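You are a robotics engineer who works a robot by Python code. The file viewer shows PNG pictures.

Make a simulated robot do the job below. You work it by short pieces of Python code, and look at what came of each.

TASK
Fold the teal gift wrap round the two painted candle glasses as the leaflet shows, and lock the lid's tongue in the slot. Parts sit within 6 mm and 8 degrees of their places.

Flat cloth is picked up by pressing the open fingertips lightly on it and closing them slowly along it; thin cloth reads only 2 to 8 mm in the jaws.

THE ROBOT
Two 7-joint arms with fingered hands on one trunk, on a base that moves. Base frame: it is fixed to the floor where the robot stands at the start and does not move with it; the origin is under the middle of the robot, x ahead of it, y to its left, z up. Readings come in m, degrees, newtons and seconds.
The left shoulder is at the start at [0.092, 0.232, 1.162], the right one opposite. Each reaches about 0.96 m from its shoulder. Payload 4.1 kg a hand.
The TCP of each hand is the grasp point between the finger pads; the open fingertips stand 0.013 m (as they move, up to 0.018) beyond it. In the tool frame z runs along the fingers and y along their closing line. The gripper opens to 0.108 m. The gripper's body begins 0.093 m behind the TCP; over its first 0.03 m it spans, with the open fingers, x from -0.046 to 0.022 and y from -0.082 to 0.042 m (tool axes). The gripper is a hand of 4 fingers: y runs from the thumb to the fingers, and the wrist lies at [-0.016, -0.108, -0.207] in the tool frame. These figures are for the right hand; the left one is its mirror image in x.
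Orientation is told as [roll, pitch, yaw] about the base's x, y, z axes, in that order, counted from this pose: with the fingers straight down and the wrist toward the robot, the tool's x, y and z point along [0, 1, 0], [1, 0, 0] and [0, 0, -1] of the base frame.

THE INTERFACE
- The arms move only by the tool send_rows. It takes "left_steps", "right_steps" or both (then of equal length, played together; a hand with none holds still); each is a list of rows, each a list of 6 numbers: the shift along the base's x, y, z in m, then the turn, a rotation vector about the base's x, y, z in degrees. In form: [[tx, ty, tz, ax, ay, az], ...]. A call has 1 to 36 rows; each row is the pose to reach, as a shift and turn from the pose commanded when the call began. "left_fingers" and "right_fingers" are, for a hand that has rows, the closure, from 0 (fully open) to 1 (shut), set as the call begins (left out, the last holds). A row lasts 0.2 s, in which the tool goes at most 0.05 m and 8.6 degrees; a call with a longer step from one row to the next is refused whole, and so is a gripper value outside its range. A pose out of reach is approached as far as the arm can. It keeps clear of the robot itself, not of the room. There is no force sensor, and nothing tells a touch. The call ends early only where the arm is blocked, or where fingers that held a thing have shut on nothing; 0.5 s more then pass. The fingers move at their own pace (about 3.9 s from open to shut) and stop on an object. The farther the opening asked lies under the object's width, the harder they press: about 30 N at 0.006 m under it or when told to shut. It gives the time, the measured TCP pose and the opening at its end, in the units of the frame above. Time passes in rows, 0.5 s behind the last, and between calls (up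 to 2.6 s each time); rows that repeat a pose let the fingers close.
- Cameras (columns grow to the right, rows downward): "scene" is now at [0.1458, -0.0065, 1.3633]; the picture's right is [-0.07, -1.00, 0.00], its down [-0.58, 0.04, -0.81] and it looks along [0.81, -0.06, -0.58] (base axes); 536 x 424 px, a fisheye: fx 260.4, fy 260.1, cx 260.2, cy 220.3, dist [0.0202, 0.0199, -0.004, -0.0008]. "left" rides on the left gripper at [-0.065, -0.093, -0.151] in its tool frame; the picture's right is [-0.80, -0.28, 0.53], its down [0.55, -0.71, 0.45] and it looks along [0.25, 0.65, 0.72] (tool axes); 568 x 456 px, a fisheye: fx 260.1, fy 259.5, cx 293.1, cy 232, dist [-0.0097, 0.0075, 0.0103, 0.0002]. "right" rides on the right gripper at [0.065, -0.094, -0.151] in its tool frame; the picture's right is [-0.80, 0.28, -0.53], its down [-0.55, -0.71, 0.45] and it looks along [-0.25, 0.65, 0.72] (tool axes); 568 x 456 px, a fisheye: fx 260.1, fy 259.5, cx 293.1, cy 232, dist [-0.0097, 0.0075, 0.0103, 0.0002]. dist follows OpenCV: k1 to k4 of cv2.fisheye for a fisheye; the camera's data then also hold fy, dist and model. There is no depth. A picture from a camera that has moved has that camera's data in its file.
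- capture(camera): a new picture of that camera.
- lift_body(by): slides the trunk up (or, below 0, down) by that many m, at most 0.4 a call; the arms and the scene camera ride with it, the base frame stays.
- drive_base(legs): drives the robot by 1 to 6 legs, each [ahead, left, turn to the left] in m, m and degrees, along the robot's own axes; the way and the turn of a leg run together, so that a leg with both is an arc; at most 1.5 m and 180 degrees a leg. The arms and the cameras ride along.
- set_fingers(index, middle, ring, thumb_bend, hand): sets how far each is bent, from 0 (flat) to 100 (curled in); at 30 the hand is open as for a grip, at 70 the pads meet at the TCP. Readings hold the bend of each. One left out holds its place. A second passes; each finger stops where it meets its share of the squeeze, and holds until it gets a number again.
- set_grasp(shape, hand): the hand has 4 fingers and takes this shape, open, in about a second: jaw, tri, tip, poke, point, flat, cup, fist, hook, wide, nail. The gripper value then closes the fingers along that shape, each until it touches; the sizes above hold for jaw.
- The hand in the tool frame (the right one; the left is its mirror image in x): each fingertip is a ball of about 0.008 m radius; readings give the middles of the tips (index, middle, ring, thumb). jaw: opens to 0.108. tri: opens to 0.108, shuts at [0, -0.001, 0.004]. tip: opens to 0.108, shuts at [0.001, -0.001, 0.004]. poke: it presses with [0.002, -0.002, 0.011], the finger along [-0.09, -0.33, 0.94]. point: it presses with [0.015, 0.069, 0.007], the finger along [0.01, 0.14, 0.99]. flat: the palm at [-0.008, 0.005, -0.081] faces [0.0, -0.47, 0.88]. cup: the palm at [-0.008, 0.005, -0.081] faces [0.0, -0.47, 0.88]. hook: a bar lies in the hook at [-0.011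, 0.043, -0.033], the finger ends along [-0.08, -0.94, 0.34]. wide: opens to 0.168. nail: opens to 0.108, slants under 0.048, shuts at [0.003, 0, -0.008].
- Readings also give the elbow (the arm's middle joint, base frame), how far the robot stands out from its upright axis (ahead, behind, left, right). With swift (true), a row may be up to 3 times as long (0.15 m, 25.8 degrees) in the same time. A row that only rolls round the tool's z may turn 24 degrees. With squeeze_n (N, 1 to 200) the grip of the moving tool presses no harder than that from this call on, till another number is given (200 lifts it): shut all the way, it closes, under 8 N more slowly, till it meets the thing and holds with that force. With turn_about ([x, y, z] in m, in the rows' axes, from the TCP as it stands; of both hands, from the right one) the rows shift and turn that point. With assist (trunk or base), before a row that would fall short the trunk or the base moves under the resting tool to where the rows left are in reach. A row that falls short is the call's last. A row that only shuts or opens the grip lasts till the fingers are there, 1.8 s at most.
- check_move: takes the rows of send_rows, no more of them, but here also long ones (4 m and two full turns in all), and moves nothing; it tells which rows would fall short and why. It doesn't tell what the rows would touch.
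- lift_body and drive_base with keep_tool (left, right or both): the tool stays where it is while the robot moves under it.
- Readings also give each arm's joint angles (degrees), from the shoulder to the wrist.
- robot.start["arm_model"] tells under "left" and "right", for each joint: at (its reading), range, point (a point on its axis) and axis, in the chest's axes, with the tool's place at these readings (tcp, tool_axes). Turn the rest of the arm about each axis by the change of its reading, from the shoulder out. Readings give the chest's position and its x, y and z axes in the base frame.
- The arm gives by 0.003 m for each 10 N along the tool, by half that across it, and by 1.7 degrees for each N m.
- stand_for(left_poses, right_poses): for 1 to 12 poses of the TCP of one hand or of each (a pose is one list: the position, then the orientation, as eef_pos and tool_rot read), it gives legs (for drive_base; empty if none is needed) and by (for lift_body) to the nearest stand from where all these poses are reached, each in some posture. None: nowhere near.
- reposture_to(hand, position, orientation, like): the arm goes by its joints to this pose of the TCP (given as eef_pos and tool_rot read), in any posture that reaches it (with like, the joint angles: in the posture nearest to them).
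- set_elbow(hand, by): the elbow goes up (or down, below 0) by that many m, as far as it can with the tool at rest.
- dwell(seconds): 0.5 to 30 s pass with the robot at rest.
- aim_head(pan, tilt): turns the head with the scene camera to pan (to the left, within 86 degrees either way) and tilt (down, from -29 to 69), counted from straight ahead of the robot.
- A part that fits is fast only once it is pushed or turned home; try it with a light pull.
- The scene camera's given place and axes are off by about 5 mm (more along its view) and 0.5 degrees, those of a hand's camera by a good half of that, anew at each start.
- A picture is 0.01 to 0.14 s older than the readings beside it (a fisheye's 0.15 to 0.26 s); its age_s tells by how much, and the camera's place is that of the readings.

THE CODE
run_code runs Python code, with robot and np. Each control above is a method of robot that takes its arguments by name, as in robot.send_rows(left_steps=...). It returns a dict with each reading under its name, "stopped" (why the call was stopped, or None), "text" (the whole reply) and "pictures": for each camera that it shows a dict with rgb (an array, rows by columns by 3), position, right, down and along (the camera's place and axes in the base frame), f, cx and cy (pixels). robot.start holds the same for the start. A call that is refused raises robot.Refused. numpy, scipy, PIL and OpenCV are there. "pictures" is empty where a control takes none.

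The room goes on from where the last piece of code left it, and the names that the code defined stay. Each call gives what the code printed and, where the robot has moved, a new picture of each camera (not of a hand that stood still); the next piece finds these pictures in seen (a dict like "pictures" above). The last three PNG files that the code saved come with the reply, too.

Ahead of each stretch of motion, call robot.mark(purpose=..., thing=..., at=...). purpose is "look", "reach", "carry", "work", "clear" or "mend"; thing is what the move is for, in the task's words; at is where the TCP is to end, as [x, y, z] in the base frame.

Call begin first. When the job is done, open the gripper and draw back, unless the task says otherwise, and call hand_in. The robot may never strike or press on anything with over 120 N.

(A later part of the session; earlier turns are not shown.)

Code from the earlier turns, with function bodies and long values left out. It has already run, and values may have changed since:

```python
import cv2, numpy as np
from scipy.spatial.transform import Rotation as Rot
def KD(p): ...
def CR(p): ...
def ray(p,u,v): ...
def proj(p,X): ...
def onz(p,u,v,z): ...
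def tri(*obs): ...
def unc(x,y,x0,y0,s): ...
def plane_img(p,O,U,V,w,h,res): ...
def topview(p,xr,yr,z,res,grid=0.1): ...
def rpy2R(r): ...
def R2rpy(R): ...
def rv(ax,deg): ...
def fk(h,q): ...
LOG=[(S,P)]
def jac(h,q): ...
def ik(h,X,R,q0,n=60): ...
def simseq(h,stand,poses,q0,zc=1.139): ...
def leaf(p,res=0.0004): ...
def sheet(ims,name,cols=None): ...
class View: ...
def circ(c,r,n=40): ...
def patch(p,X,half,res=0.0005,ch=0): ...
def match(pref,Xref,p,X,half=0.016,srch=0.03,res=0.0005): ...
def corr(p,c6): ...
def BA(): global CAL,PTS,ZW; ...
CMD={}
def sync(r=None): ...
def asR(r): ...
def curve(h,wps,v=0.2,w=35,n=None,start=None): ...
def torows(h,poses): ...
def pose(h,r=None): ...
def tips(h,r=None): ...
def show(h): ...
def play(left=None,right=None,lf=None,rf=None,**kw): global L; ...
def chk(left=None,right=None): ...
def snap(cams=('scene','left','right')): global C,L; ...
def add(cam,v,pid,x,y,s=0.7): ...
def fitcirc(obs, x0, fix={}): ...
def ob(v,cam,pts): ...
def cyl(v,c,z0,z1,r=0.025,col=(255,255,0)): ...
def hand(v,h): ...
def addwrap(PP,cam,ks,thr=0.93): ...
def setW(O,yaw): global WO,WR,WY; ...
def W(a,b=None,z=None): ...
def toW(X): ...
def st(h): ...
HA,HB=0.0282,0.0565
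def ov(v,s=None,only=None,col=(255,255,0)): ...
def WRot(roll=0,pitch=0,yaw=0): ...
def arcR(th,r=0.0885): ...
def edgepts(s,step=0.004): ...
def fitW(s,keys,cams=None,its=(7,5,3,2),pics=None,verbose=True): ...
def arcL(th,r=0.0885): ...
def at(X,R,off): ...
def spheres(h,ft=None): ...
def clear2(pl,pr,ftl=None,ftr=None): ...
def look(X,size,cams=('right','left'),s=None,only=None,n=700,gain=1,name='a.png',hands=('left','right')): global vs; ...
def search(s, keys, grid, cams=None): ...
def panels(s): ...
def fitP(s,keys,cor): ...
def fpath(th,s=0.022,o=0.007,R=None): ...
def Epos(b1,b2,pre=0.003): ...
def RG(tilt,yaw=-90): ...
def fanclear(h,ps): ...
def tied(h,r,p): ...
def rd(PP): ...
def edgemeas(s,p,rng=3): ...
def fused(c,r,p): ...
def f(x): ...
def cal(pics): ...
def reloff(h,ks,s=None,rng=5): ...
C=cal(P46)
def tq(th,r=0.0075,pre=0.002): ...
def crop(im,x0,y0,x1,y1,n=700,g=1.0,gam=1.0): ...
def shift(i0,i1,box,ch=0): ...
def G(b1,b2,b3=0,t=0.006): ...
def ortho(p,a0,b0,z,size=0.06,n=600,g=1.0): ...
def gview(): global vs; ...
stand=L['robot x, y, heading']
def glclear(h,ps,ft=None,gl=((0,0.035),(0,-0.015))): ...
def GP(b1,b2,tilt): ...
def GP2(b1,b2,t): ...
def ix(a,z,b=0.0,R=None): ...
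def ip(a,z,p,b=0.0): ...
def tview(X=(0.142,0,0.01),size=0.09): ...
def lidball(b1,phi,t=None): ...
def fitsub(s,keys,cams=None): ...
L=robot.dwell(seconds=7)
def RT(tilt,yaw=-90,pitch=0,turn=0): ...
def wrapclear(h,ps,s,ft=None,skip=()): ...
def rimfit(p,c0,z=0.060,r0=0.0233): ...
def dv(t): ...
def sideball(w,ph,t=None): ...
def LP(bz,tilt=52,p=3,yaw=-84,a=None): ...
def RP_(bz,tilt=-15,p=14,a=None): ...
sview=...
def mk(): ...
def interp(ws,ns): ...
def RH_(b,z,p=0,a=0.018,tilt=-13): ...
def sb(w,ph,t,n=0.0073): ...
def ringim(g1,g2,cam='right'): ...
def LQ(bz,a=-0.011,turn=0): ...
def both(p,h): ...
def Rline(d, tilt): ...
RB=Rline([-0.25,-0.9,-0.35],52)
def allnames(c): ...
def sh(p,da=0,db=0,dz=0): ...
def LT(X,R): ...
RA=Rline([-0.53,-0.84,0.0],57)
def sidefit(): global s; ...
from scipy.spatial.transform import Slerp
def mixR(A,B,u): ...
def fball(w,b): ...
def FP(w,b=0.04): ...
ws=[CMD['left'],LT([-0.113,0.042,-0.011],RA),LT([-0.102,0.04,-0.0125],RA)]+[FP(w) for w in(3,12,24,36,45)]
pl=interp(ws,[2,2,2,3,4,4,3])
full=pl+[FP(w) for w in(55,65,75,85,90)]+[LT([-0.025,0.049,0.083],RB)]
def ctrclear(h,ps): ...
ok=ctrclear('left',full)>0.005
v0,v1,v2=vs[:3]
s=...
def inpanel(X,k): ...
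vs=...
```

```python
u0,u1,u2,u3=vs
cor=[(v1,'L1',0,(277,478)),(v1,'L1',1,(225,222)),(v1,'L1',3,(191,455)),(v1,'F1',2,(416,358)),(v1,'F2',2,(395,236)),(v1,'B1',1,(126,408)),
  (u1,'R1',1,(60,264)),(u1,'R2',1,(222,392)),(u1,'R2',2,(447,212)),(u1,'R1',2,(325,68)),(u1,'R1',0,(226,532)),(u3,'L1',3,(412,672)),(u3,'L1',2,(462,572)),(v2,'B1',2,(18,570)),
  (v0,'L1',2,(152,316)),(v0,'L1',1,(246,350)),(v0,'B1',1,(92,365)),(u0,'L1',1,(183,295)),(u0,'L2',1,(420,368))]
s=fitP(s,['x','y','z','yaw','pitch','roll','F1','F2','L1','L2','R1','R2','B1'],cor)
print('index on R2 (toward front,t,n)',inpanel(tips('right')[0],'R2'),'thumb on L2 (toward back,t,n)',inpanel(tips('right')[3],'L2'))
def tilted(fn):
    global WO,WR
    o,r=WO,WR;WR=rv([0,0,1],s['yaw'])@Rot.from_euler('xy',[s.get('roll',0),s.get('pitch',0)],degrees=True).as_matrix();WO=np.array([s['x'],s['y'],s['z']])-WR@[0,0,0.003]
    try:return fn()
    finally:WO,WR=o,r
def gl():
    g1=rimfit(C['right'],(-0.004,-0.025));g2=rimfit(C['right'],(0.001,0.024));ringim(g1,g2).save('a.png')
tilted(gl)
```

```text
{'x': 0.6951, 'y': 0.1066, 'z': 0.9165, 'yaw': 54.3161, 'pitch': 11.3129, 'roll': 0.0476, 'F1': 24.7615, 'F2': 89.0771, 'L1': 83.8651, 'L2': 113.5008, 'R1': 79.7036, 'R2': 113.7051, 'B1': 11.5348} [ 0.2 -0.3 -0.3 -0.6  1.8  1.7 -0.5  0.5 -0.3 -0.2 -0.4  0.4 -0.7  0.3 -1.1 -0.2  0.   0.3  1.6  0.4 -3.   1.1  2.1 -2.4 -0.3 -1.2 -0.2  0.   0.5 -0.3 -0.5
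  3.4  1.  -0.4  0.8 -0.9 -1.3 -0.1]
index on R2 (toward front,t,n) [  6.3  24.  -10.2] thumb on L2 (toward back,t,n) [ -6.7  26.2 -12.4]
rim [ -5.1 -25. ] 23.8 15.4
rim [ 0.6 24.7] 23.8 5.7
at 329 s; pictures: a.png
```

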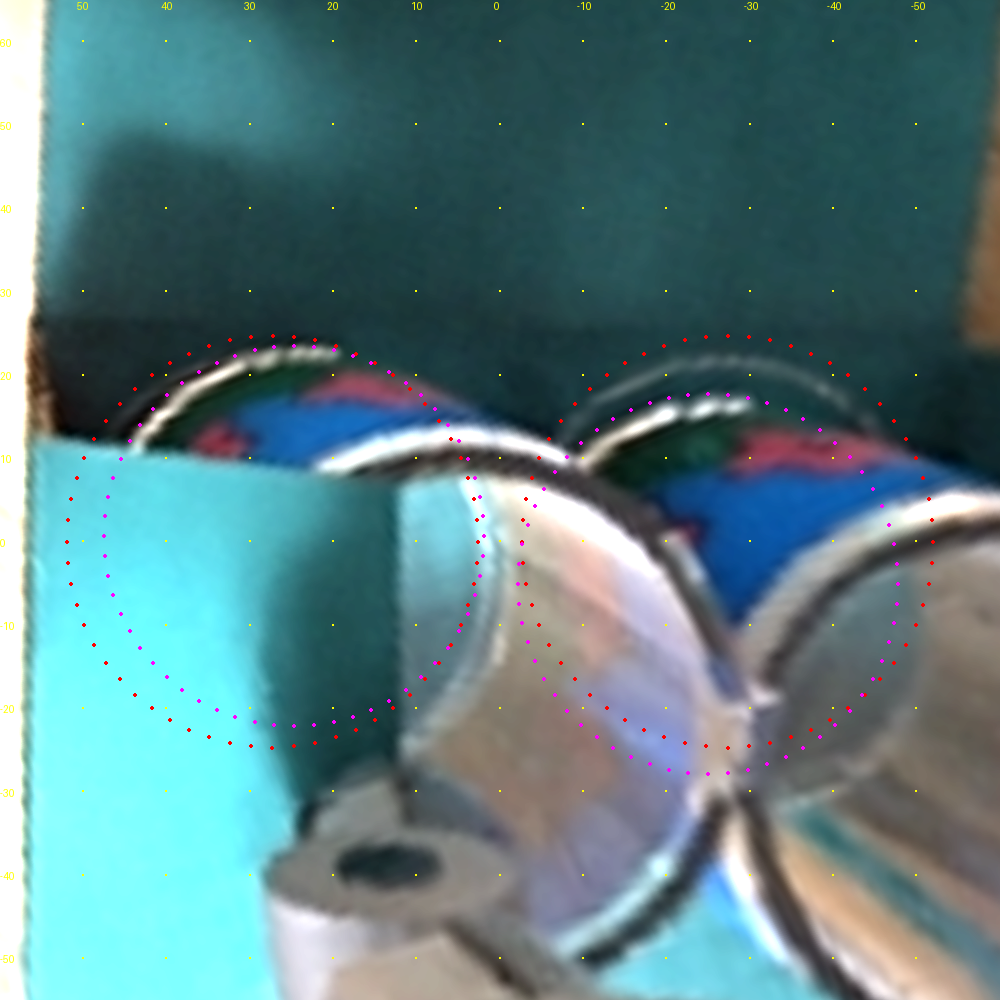

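```python
pl=interp([CMD['left'],sh(CMD['left'],-0.0042,0,-0.0098),sh(CMD['left'],-0.0072,0,-0.020)],[4,4]);pr=interp([CMD['right'],sh(CMD['right'],0.0,0,0.0)],[8])
ctrclear('left',pl)
robot.mark(purpose='mend',thing="gift wrap's tipped base",at=pl[-1][0].tolist())
play(pl,None);snap();st('left');st('right');print(L['right_width'])
s=fitW(dict(s,z=0.911,pitch=0,roll=0,F1=28,F2=90,B1=9,R2=103,L2=100),['x','y','yaw','R1','F1','B1'])
sview(0.26)
```

```text
left counter clearance (0.0029, 7, 'f0')
left t 331.5 [0.6198 0.0298 0.9253] [54.1, 10.8, -57.4] err mm [-1.5 -2.8 -2.9] w 0.0354 bend [57.0, 93.0, 95.0, 57.0] q [103.5, 21.0, -90.9, 112.5, -140.6, 77.2, -148.9] elbow v,z 0.12 1.25 stopped None
left TCP w [-101.3   17.7   17.3] tips w [[-108.5, -6.1, 10.4], [-135.4, 28.0, 55.3], [-133.4, 26.0, 75.1], [-88.3, 39.8, 22.5]] tool [[-0.0003, 0.0256, 0.0032], [0.01, -0.0036, -0.051], [0.0274, -0.0063, -0.0604], [0.0024, -0.0259, 0.0027]]
right TCP w [14.5 -4.6 81.6] tips w [[11.7, -43.4, 78.9], [18.7, -1.4, 135.4], [2.8, 4.2, 147.5], [12.4, 34.5, 79.4]] tool [[0.0002, 0.0388, 0.0033], [-0.0082, -0.0027, -0.0534], [-0.0267, -0.0072, -0.0616], [-0.0038, -0.039, 0.0026]]
0.0634
{'x': 0.6936, 'y': 0.1085, 'yaw': 52.0, 'R1': 70.3, 'F1': 25.0, 'B1': 3.7} med res 0.62 {'base': 29, 'L1': 52, 'F1': 34, 'F2': 3, 'B1': 85, 'B2': 27, 'L2': 16, 'R1': 19, 'R2': 7, 'B3': 6}
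at 331 s; pictures: scene, left, a.png
```

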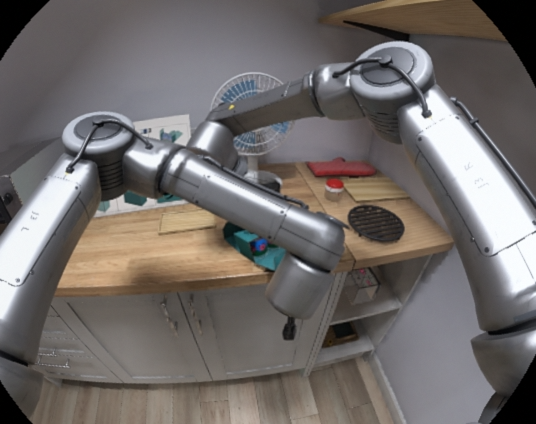

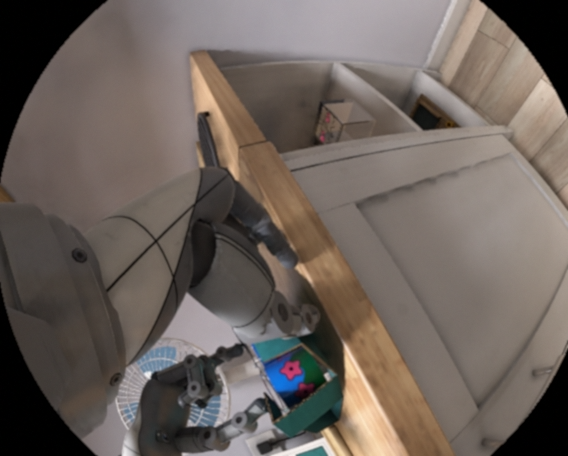

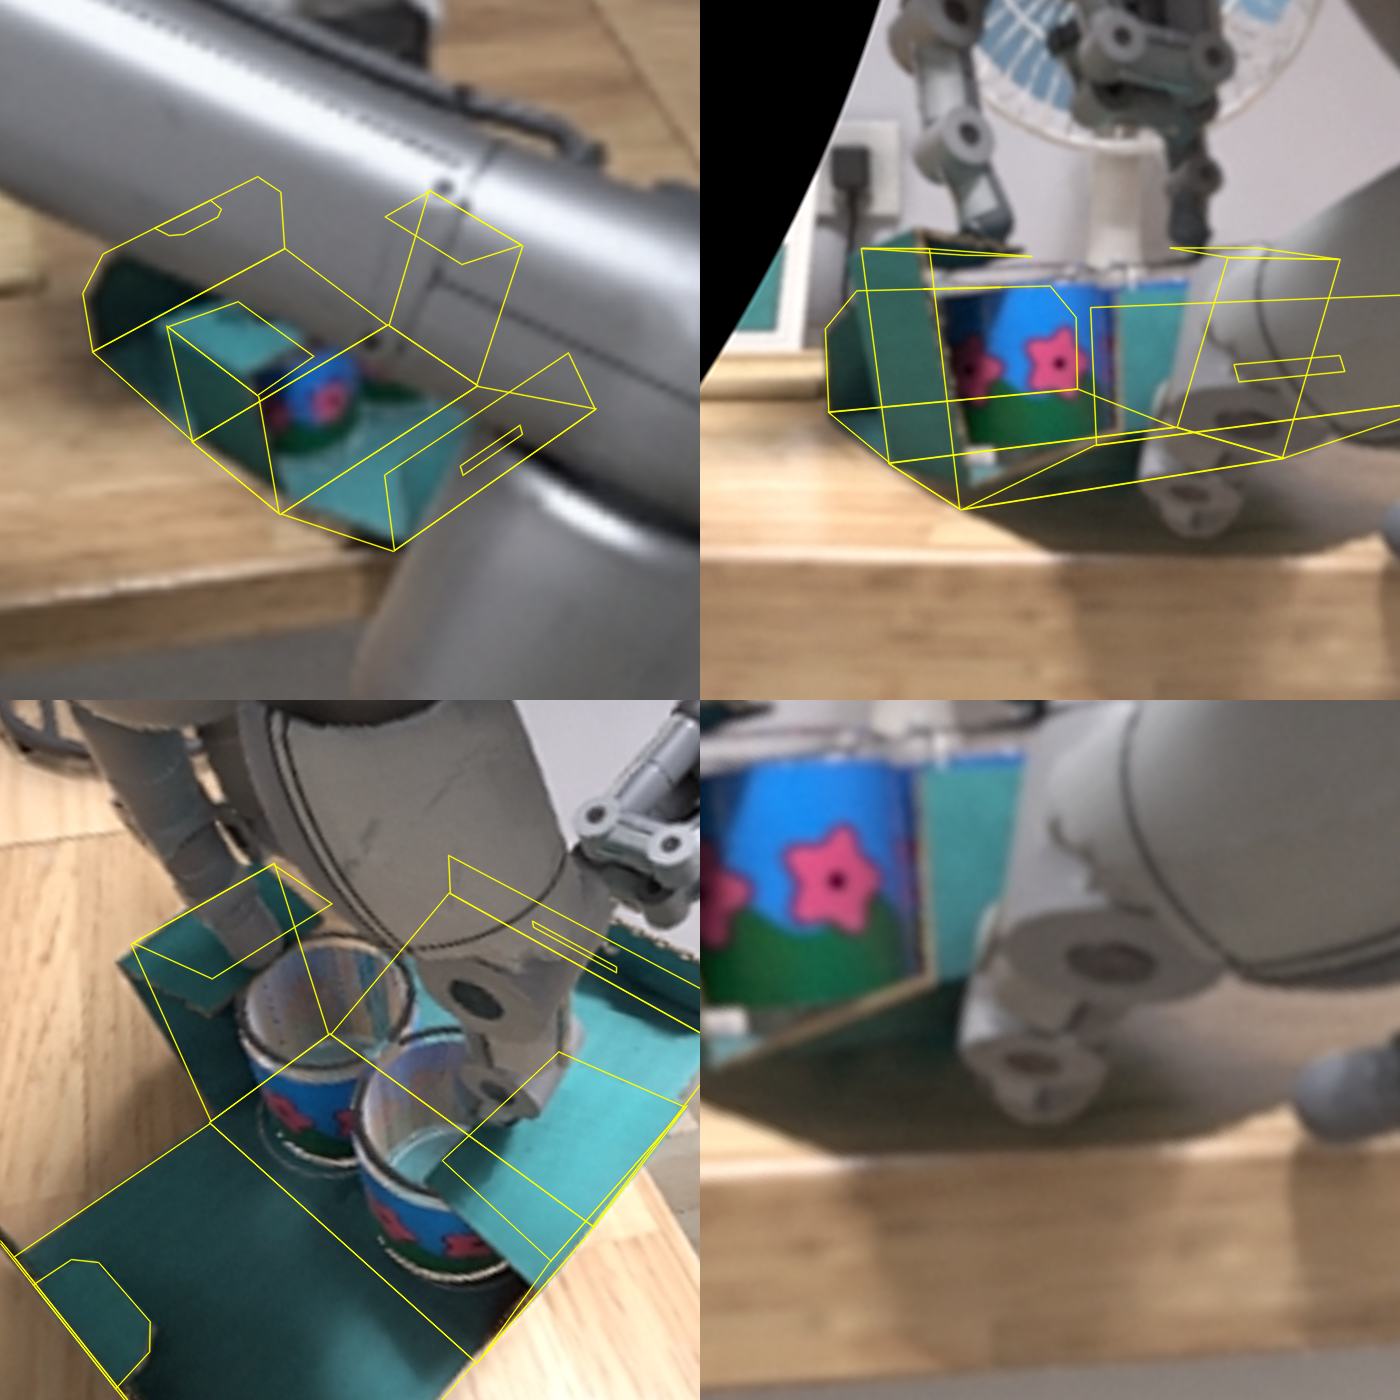

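```python
v0,v1,v2=vs[:3]
cor=[(v1,'L1',0,(269,485)),(v1,'L1',1,(222,231)),(v1,'L1',3,(190,460)),(v1,'F1',2,(420,432)),(v1,'F2',2,(415,282)),(v1,'B1',1,(130,412)),
  (v2,'R1',1,(115,260)),(v2,'R2',1,(208,314)),(v2,'R1',0,(208,424)),(v2,'R1',2,(258,158)),(v2,'L1',3,(482,652)),(v2,'L1',2,(524,587)),(v2,'L2',2,(416,492)),(v2,'B1',2,(18,560)),
  (v0,'L1',2,(160,322)),(v0,'L1',1,(248,378)),(v0,'B1',1,(92,358))]
s=fitP(dict(s,pitch=7,z=0.914,F1=17,R1=78),['x','y','z','yaw','pitch','F1','F2','L1','L2','R1','R2','B1'],cor)
s2=fitW(s,['x','y','z','yaw','pitch','roll','F1','B1','R1'],its=(3,2,2))
print(toW([s['x'],s['y'],s['z']]))
print('index on R2 (toward front,t,n)',inpanel(tips('right')[0],'R2'),'thumb on L2 (toward back,t,n)',inpanel(tips('right')[3],'L2'),inpanel(tips('left')[3],'F1'))
sview(0.26)
```

```text
{'x': 0.694, 'y': 0.1069, 'z': 0.9135, 'yaw': 53.0429, 'pitch': 7.1582, 'F1': 15.4197, 'F2': 86.6379, 'L1': 83.5925, 'L2': 109.6359, 'R1': 74.7656, 'R2': 109.7962, 'B1': 10.6671} [-0.3  0.6  0.6 -1.3  1.1  2.2 -1.4 -0.8  0.5  1.3 -0.5  1.2  0.   1.3 -1.5  0.3  0.5 -0.9  0.2  0.6 -0.5  0.6  1.1 -0.4  2.4 -0.3 -0.5 -0.3 -0.9 -0.5  0.4
 -1.3  0.9 -0.6]
{'x': 0.6931, 'y': 0.1073, 'z': 0.9145, 'yaw': 51.7, 'pitch': 8.6, 'roll': -1.4, 'F1': 11.0, 'B1': 10.7, 'R1': 74.0} med res 0.42 {'base': 37, 'L1': 56, 'F1': 33, 'F2': 3, 'B1': 94, 'B2': 28, 'L2': 16, 'R1': 24, 'R2': 17, 'B3': 6}
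[0.0044 0.0009 0.0055]
index on R2 (toward front,t,n) [  0.3  29.4 -11.2] thumb on L2 (toward back,t,n) [ -2.4  27.7 -13.8] [ 35.4  66.1 -12.9]
at 331 s; pictures: a.png
```

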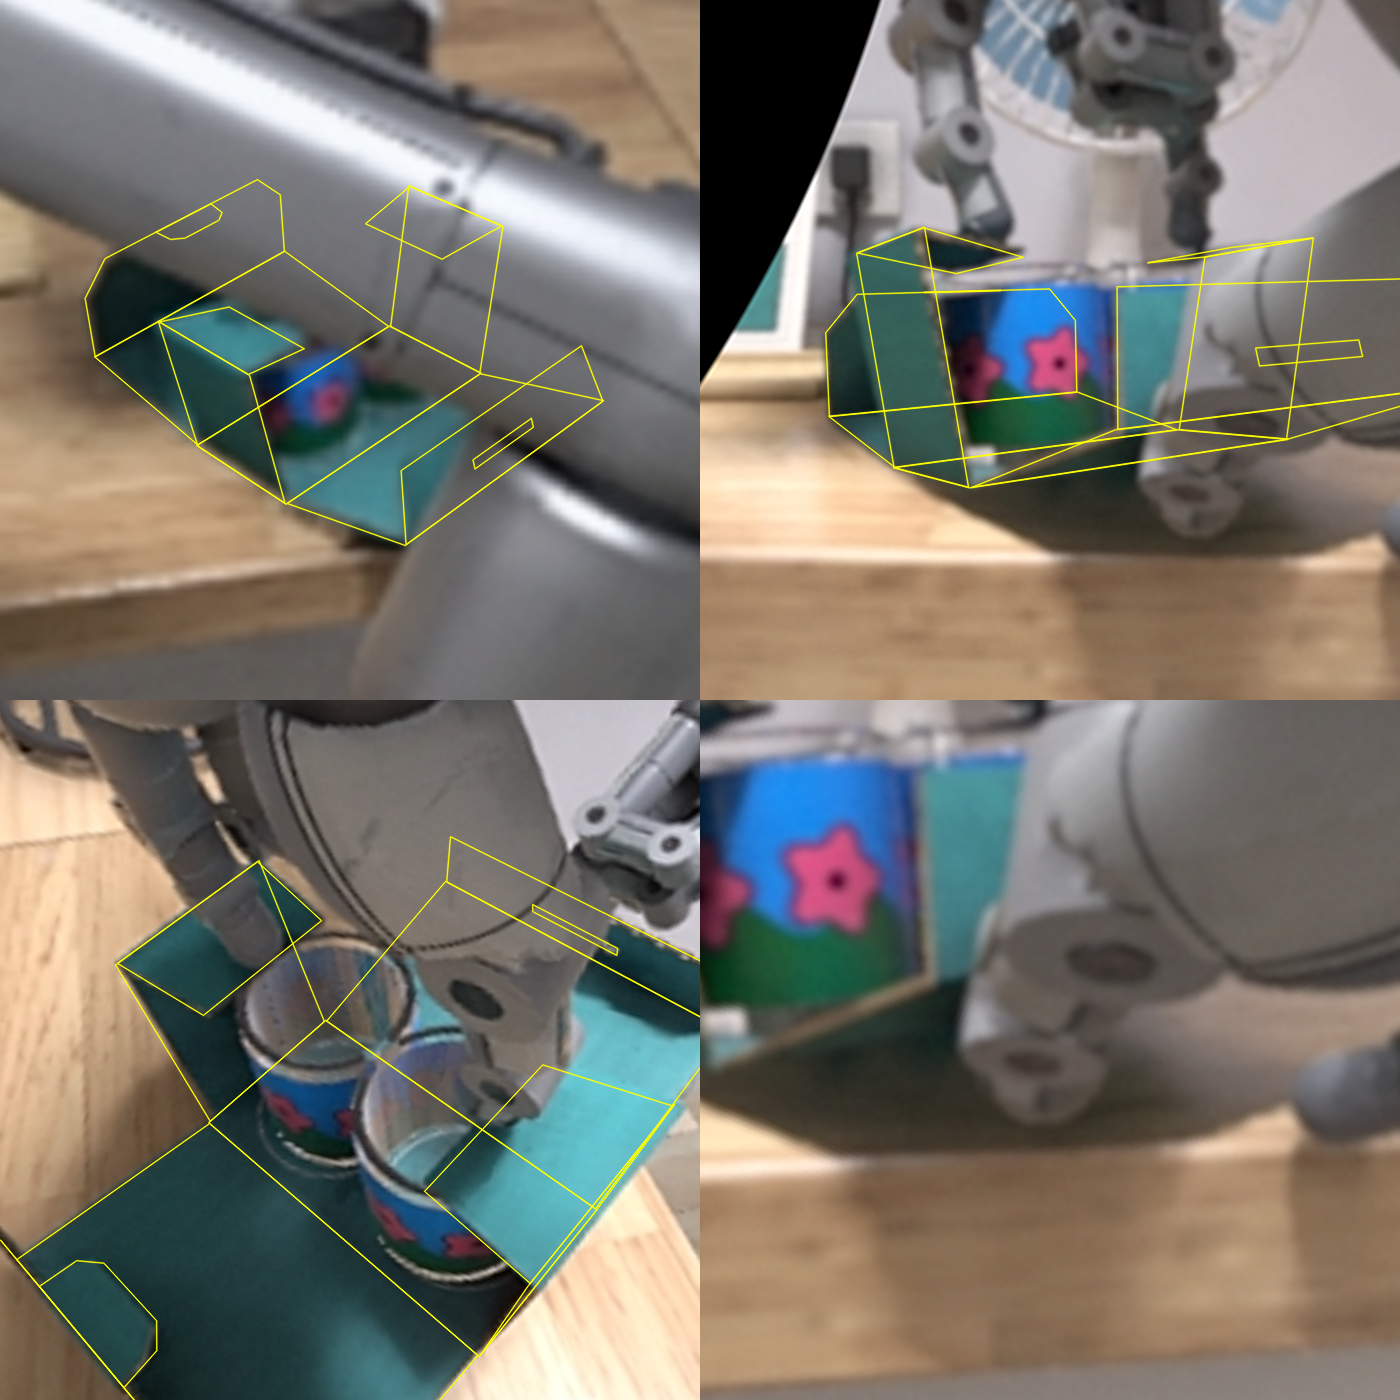

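```python
import linecache,re
fn=fball.__code__.co_filename;print(fn)
pat=re.sub(r'\d+',r'\\d+',re.escape(fn))
mine=[k for k in linecache.cache if re.fullmatch(pat,k)];print(len(mine))
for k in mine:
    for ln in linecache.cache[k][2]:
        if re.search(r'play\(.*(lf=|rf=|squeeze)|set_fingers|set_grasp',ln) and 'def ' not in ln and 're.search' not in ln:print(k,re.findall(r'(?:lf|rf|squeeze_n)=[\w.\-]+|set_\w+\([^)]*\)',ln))
print([(round(l['time_s']),round(l['left_width']*1000),round(l['right_width']*1000)) for l,_ in LOG])
```

```text
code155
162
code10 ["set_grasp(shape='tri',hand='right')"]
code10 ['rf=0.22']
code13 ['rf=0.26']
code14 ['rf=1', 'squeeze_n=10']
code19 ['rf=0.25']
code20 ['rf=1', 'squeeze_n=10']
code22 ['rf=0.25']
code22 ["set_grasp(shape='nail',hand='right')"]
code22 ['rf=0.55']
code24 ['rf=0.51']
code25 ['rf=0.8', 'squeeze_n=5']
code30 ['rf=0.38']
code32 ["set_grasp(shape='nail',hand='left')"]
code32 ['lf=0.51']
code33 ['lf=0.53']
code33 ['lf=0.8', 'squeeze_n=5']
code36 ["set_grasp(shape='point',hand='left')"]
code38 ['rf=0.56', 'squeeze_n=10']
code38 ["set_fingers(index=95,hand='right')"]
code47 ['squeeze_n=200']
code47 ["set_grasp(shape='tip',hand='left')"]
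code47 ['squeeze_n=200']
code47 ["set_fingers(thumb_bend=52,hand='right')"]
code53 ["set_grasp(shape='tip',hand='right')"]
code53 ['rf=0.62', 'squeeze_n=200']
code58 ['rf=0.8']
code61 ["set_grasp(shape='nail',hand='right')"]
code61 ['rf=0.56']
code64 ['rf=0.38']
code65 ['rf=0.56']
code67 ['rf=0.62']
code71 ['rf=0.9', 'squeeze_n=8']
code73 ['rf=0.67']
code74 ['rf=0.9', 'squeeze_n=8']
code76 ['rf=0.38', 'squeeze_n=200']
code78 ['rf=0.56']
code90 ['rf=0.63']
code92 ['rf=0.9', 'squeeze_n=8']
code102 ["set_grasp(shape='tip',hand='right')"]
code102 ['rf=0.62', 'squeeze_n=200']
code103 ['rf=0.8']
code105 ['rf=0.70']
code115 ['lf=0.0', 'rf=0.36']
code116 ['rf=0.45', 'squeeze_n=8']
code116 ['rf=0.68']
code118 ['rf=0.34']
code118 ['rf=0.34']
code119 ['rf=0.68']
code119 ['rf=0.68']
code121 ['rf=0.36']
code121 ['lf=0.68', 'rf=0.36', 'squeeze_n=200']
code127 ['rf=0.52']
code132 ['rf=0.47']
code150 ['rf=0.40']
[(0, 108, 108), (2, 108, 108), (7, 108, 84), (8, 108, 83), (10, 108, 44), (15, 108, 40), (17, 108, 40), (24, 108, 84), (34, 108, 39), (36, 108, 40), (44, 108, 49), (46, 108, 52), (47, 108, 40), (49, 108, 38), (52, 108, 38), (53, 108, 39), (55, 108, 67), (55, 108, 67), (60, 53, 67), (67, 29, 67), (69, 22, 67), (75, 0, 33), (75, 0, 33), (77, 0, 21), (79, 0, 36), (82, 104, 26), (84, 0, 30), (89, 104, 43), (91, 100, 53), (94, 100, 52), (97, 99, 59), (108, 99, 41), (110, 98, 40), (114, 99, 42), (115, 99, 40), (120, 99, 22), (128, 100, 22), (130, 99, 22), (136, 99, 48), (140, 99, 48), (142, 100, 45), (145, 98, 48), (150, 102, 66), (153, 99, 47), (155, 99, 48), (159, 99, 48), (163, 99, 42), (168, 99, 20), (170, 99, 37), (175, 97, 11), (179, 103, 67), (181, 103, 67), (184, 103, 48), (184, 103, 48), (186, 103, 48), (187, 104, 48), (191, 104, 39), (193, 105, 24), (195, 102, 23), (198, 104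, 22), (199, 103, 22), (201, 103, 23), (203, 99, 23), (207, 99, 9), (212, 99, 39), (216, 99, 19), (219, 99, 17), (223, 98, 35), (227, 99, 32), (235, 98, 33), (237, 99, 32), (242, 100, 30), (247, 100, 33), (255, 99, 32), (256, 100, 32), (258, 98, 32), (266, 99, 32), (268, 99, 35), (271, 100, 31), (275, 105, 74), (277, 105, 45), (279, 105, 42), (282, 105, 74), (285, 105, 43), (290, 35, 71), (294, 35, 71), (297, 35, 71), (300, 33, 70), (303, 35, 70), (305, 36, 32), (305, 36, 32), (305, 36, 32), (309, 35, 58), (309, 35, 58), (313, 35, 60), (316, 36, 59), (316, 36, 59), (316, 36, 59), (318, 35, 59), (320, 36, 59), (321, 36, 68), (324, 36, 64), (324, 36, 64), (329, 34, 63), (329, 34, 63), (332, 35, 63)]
at 331 s; pictures: none, as the robot has not moved
```

```python
ixR=np.array([0.0003,0.0386,0.0037]);thR=np.array([-0.0038,-0.039,0.0028]);X=np.array(both(CMD['right'],'right')[0])/1000;print(both(CMD['right'],'right'))
Pb=at(X+[0,0.0045,0.0045],RT(-13,-93,0.8),ixR);print(both(Pb,'right'))
robot.mark(purpose='mend',thing="gift wrap's end walls",at=Pb[0].tolist())
play(None,interp([CMD['right'],Pb],[4]))
play(None,[Pb],rf=0.52,squeeze_n=2)
snap();st('right');print(L['right_width'])
s=fitW(dict(s,R1=83,R2=92,L1=84,L2=93),['x','y','R1'])
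sview(0.26)
```

```text
[[12.1, -43.9, 78.1], [12.5, 33.8, 78.6]]
[[12.1, -39.4, 82.6], [12.5, 38.3, 84.5]]
right t 332.4 [0.7025 0.1124 0.9927] [-13.0, 0.0, -38.2] err mm [ 1.1 -1.9 -1.6] w 0.0634 bend [47.0, 94.0, 96.0, 45.0] q [117.3, 24.0, -113.6, 68.7, -79.4, 92.0, -73.8] elbow v,z -0.28 1.33 stopped None
right t 333.1 [0.7027 0.1124 0.993 ] [-13.1, 0.1, -38.2] err mm [ 1.3 -1.9 -1.3] w 0.0484 bend [52.0, 95.0, 97.0, 52.0] q [117.3, 24.0, -113.5, 68.5, -79.3, 92.0, -74.0] elbow v,z -0.28 1.33 stopped None
right TCP w [13.9 -3.1 85. ] tips w [[11.6, -34.5, 80.7], [18.3, 1.4, 140.7], [2.8, 4.5, 152.6], [11.9, 28.4, 82.2]] tool [[0.0005, 0.0315, 0.0042], [-0.0086, -0.0048, -0.0552], [-0.0265, -0.007, -0.0632], [-0.003, -0.0313, 0.0036]]
0.0484
{'x': 0.6947, 'y': 0.1072, 'R1': 82.3} med res 0.64 {'base': 38, 'L1': 64, 'F1': 34, 'B1': 96, 'B2': 52, 'L2': 13, 'F2': 2, 'R1': 17, 'R2': 13, 'B3': 6}
at 333 s; pictures: scene, right, a.png
```

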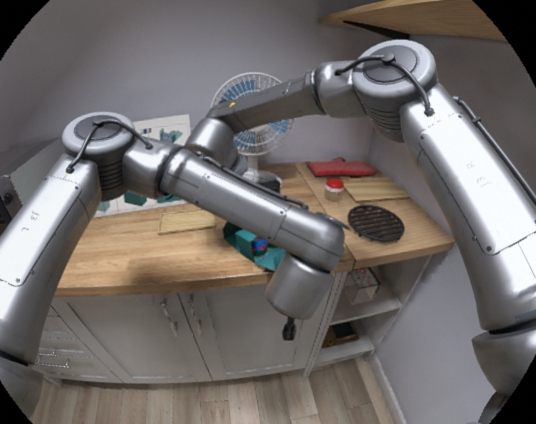

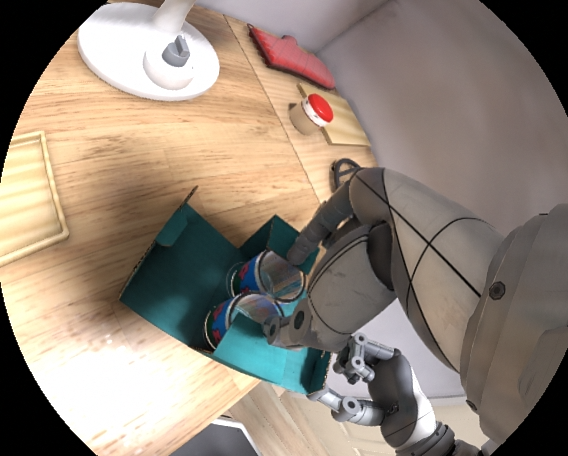

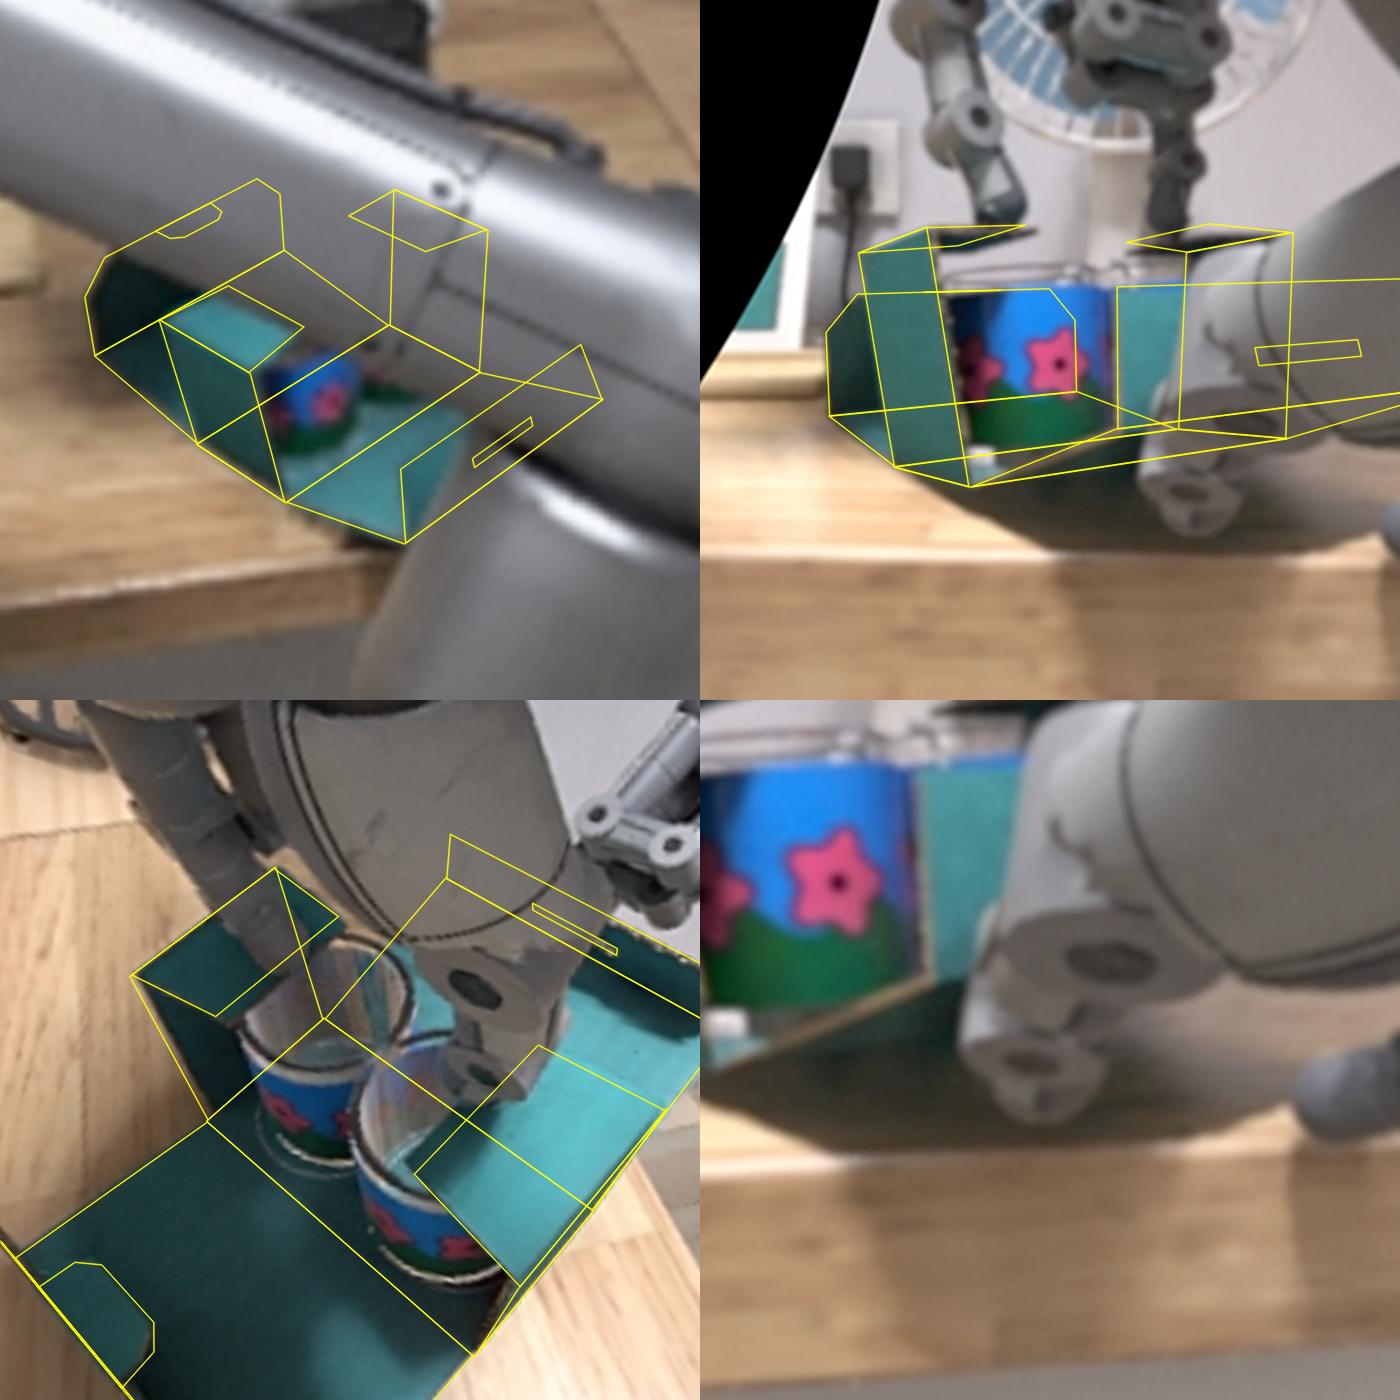

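```python
pl=interp([CMD['left'],sh(FP(13),0.001,0,0),sh(FP(4),0.002,0,0)],[4,4])
if ctrclear('left',pl)>0.002:
    robot.mark(purpose='mend',thing="gift wrap's tipped base",at=pl[-1][0].tolist())
    play(pl,None);snap();st('left');st('right');print(L['right_width'])
    s=fitW(dict(s,z=0.911,pitch=0,roll=0,F1=5,F2=90,B1=9,R1=82,R2=92,L1=86,L2=90),['x','y','yaw','R1','F1','B1'])
    sview(0.26)
```

```text
left counter clearance (0.0033, 0, 'f0')
left t 335.0 [0.6098 0.0199 0.9049] [56.9, 0.0, -66.2] err mm [-1.8 -2.1 -2.4] w 0.035 bend [57.0, 93.0, 95.0, 57.0] q [98.0, 23.6, -93.7, 122.1, -160.2, 75.4, -141.1] elbow v,z 0.15 1.21 stopped None
left TCP w [-115.1   20.2   -3.1] tips w [[-126.3, -2.9, -5.1], [-145.1, 42.7, 33.1], [-142.3, 44.1, 52.8], [-98.4, 39.3, -2.1]] tool [[-0.0003, 0.0256, 0.0032], [0.01, -0.0036, -0.051], [0.0274, -0.0063, -0.0604], [0.0032, -0.025, 0.0031]]
right TCP w [14.  -3.  84.9] tips w [[11.0, -36.6, 81.6], [16.8, 1.0, 137.9], [1.9, 4.4, 149.8], [11.6, 30.5, 82.1]] tool [[-0.0002, 0.0337, 0.0034], [-0.0095, -0.0043, -0.0522], [-0.0268, -0.0068, -0.0604], [-0.0035, -0.0333, 0.0038]]
0.0505
{'x': 0.6938, 'y': 0.1061, 'yaw': 52.2, 'R1': 81.1, 'F1': 0.7, 'B1': 9.3} med res 0.49 {'base': 21, 'R1': 42, 'R2': 33, 'F1': 25, 'F2': 15, 'B1': 77, 'B2': 48, 'L1': 28}
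at 335 s; pictures: scene, left, a.png
```

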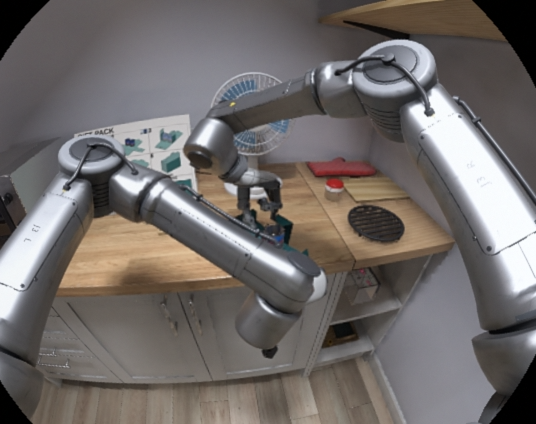

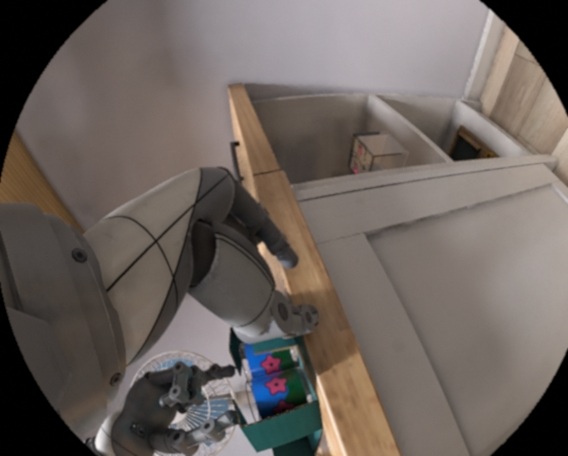

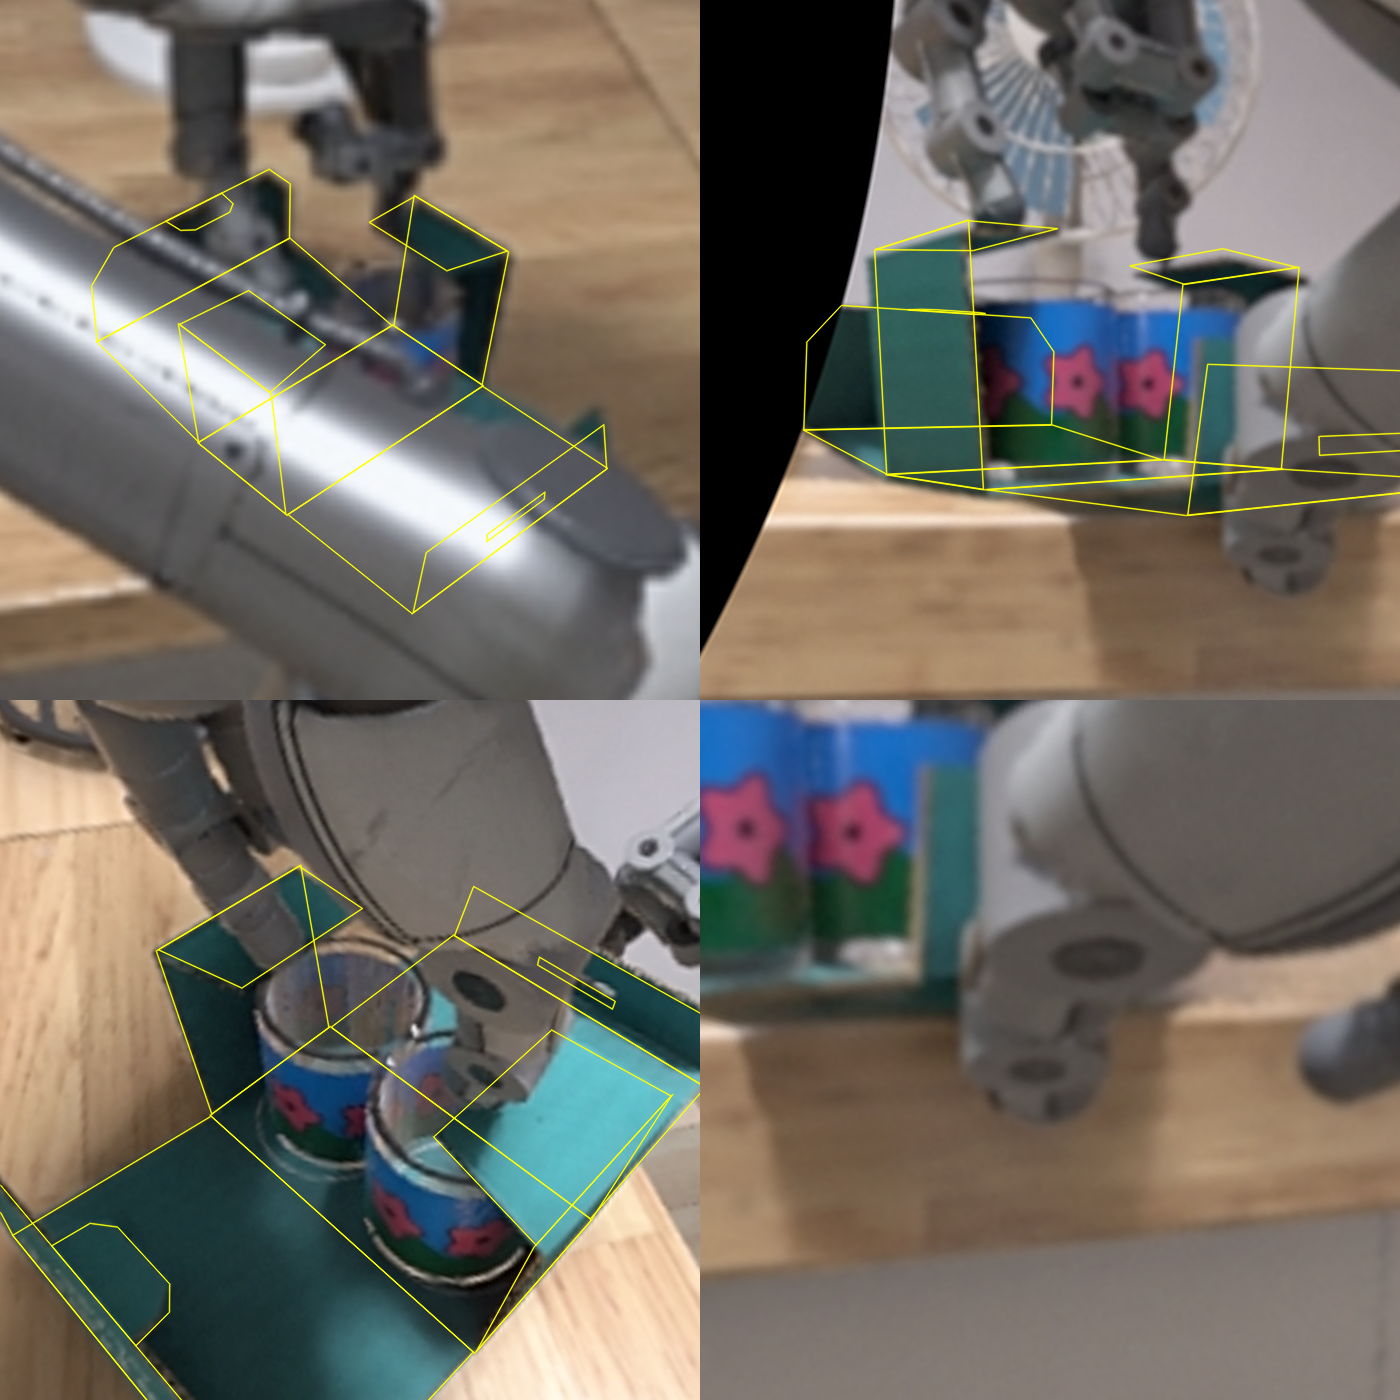

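```python
v0,v1,v2=vs[:3]
s=fitW(dict(s,F1=8),['x','y','yaw','R1','F1','B1'],its=(3,2,2))
s=fitP(s,['L1','L2','R1','R2'],[(v1,'L1',1,(262,229)),(v1,'L1',2,(166,260)),(v2,'R1',1,(155,250)),(v2,'R2',1,(244,291)),(v2,'R1',2,(298,165)),(v2,'L1',2,(545,558)),(v2,'L2',2,(441,440)),(v1,'R1',2,(610,280))])
setW([s['x'],s['y'],0.908],s['yaw']);st('right');st('left')
print('index on R2 (toward front,t,n)',inpanel(tips('right')[0],'R2'),'thumb on L2 (toward back,t,n)',inpanel(tips('right')[3],'L2'),inpanel(tips('left')[3],'F1'))
def zview():
    global vs
    vs=[View(C['left'],W(0.005,0.03,0.07),0.09,700,gain=1.5),View(C['right'],W(0.01,-0.035,0.065),0.1,700,gain=1.7),View(C['left'],W(0.005,-0.03,0.07),0.09,700,gain=1.5),View(C['right'],W(0.01,0.035,0.065),0.1,700,gain=1.5)]
    sheet([v.im for v in vs],'a.png',2)
zview()
```

```text
{'x': 0.6938, 'y': 0.1063, 'yaw': 52.1, 'R1': 81.0, 'F1': 6.7, 'B1': 9.6} med res 0.46 {'base': 20, 'R1': 43, 'R2': 33, 'F1': 23, 'F2': 9, 'B1': 77, 'B2': 48, 'L1': 29}
{'L1': 83.9672, 'L2': 89.0052, 'R1': 80.2062, 'R2': 96.0459} [-1.1 -2.9 -0.  -3.1 -0.4 -0.2 -1.2  0.2  0.1 -0.3 -0.7 -0.6  0.3  0.1 -3.  -3.7]
right TCP w [10.4 -3.3 84.9] tips w [[9.2, -36.9, 81.6], [13.0, 0.9, 137.9], [-2.0, 3.5, 149.8], [6.3, 30.1, 82.1]] tool [[-0.0002, 0.0337, 0.0034], [-0.0095, -0.0043, -0.0522], [-0.0268, -0.0068, -0.0604], [-0.0035, -0.0333, 0.0038]]
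left TCP w [-119.7   13.2   -3.1] tips w [[-129.7, -10.5, -5.1], [-150.8, 34.1, 33.1], [-148.1, 35.7, 52.8], [-104.0, 33.2, -2.1]] tool [[-0.0003, 0.0256, 0.0032], [0.01, -0.0036, -0.051], [0.0274, -0.0063, -0.0604], [0.0032, -0.025, 0.0031]]
index on R2 (toward front,t,n) [ -9.2  31.8 -10. ] thumb on L2 (toward back,t,n) [ 6.3 34.7 -7.7] [ 33.2  74.7 -13.9]
at 335 s; pictures: a.png
```

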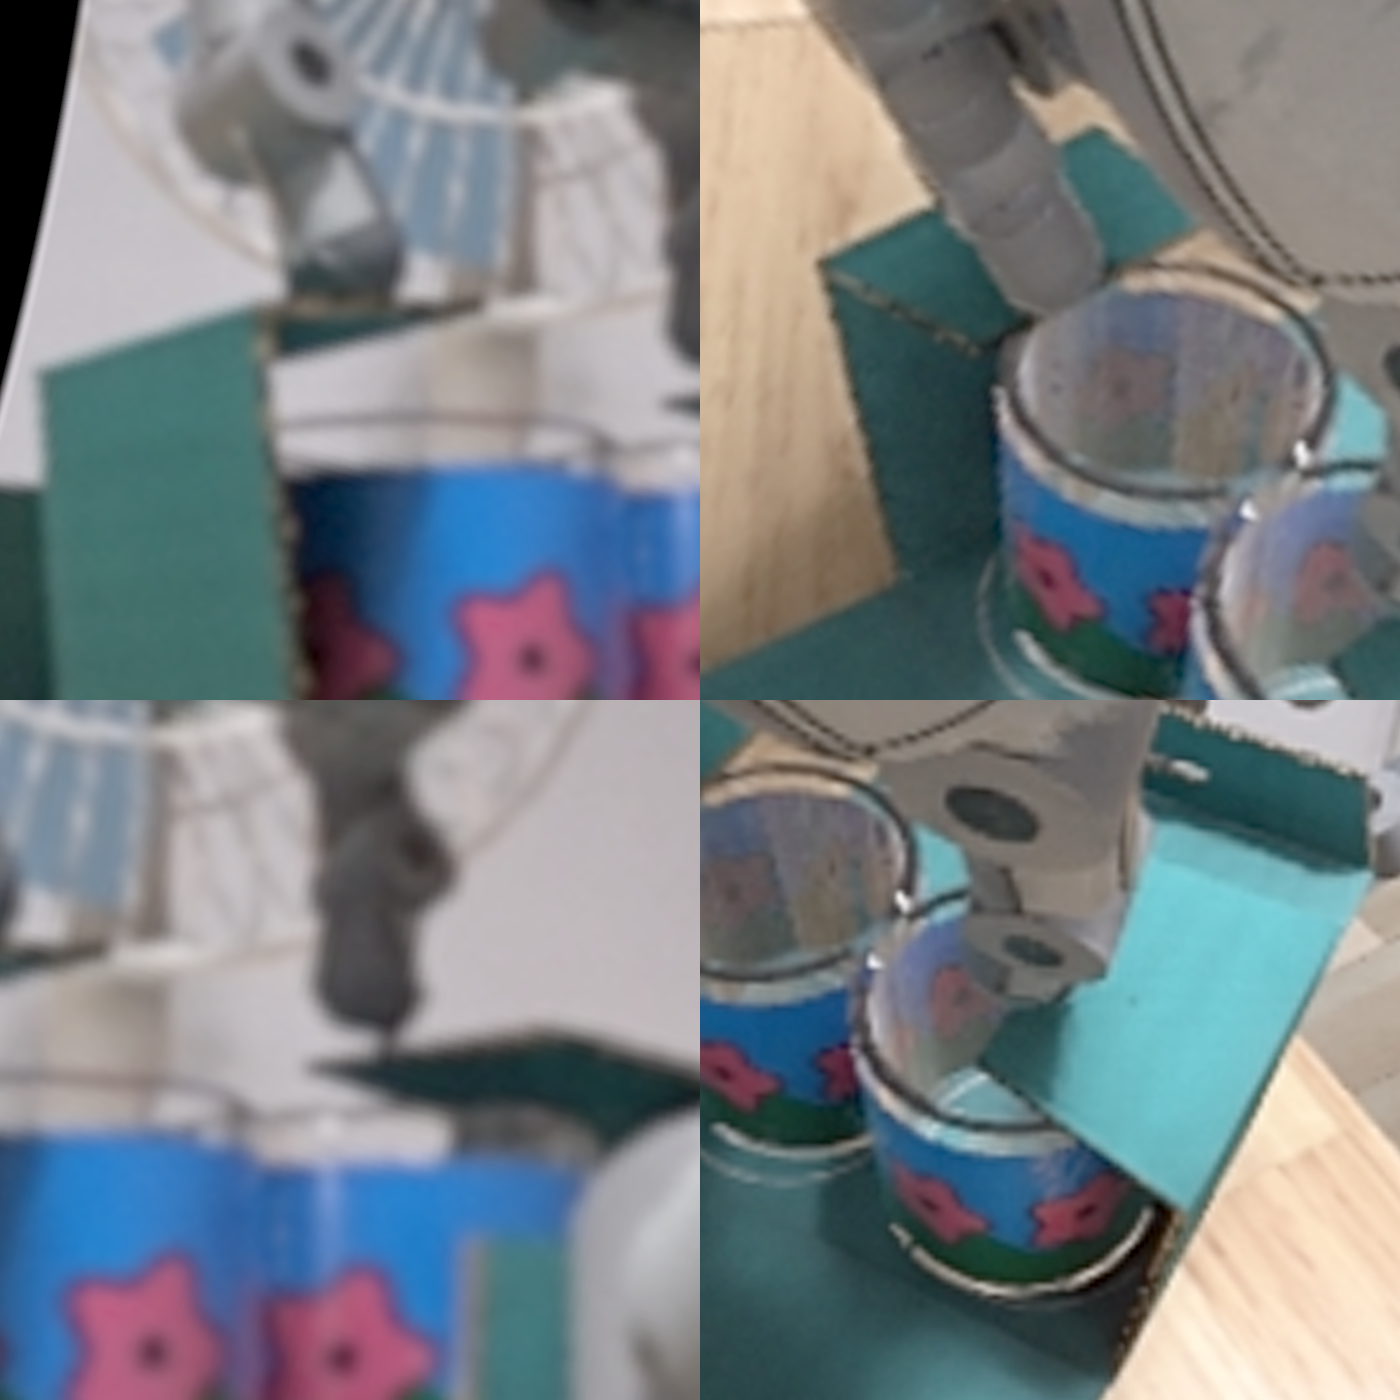

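```python
RWd=RT(55,-90)
pre=(W(-0.080,0.0,0.088),RWd);fin=(W(-0.002,0.0,0.034),RWd)
pl=curve('left',[sh(CMD['left'],-0.022,0,0.003),(W(-0.135,0.008,0.05),mixR(RA,RWd,0.45)),pre],v=0.11,w=30);print(len(pl))
ftw=[[-0.009,0.092,-0.016],[0.01,0.092,-0.016],[0.028,0.092,-0.02],[0.007,-0.092,-0.016]]
wrapclear('left',pl[2:],dict(s,F1=4));ctrclear('left',pl);clear2(pl,[CMD['right']]);print(chk(left=pl+[fin]))
pp=interp([pre,fin],[6]);wrapclear('left',pp,s,ftw);clear2(pp,[CMD['right']],ftw);glclear('left',pp,ftw,((0,0.024),(-0.004,-0.025)))
simseq('left',stand,[pre,fin],L['left_joint angles'])
```

```text
8
left wrap clearance (0.0184, 0, 'thumb', 'F2')
left counter clearance (0.0156, 0, 'f0')
hand-hand clearance (0.065, 7, 'thumb', 'thumb')
True
left wrap clearance (-0.0036, 5, 'thumb', 'L1')
hand-hand clearance (0.031, 5, 'thumb', 'thumb')
left glass clearance (0.012, 5, 'thumb')
   [0.645 0.043 0.996] [ 55.  -0. -38.] err 0.000 [ 105.   19.  -83.  106. -140.   92. -140.] elbow uvz [0.54 0.11 1.26] wr [ 0.43 -0.18  1.13]
   [0.693 0.105 0.942] [ 55.  -0. -38.] err 0.000 [  98.   25.  -89.  104. -147.   83. -141.] elbow uvz [0.55 0.16 1.22] wr [ 0.49 -0.14  1.07]
at 335 s; pictures: scene
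```

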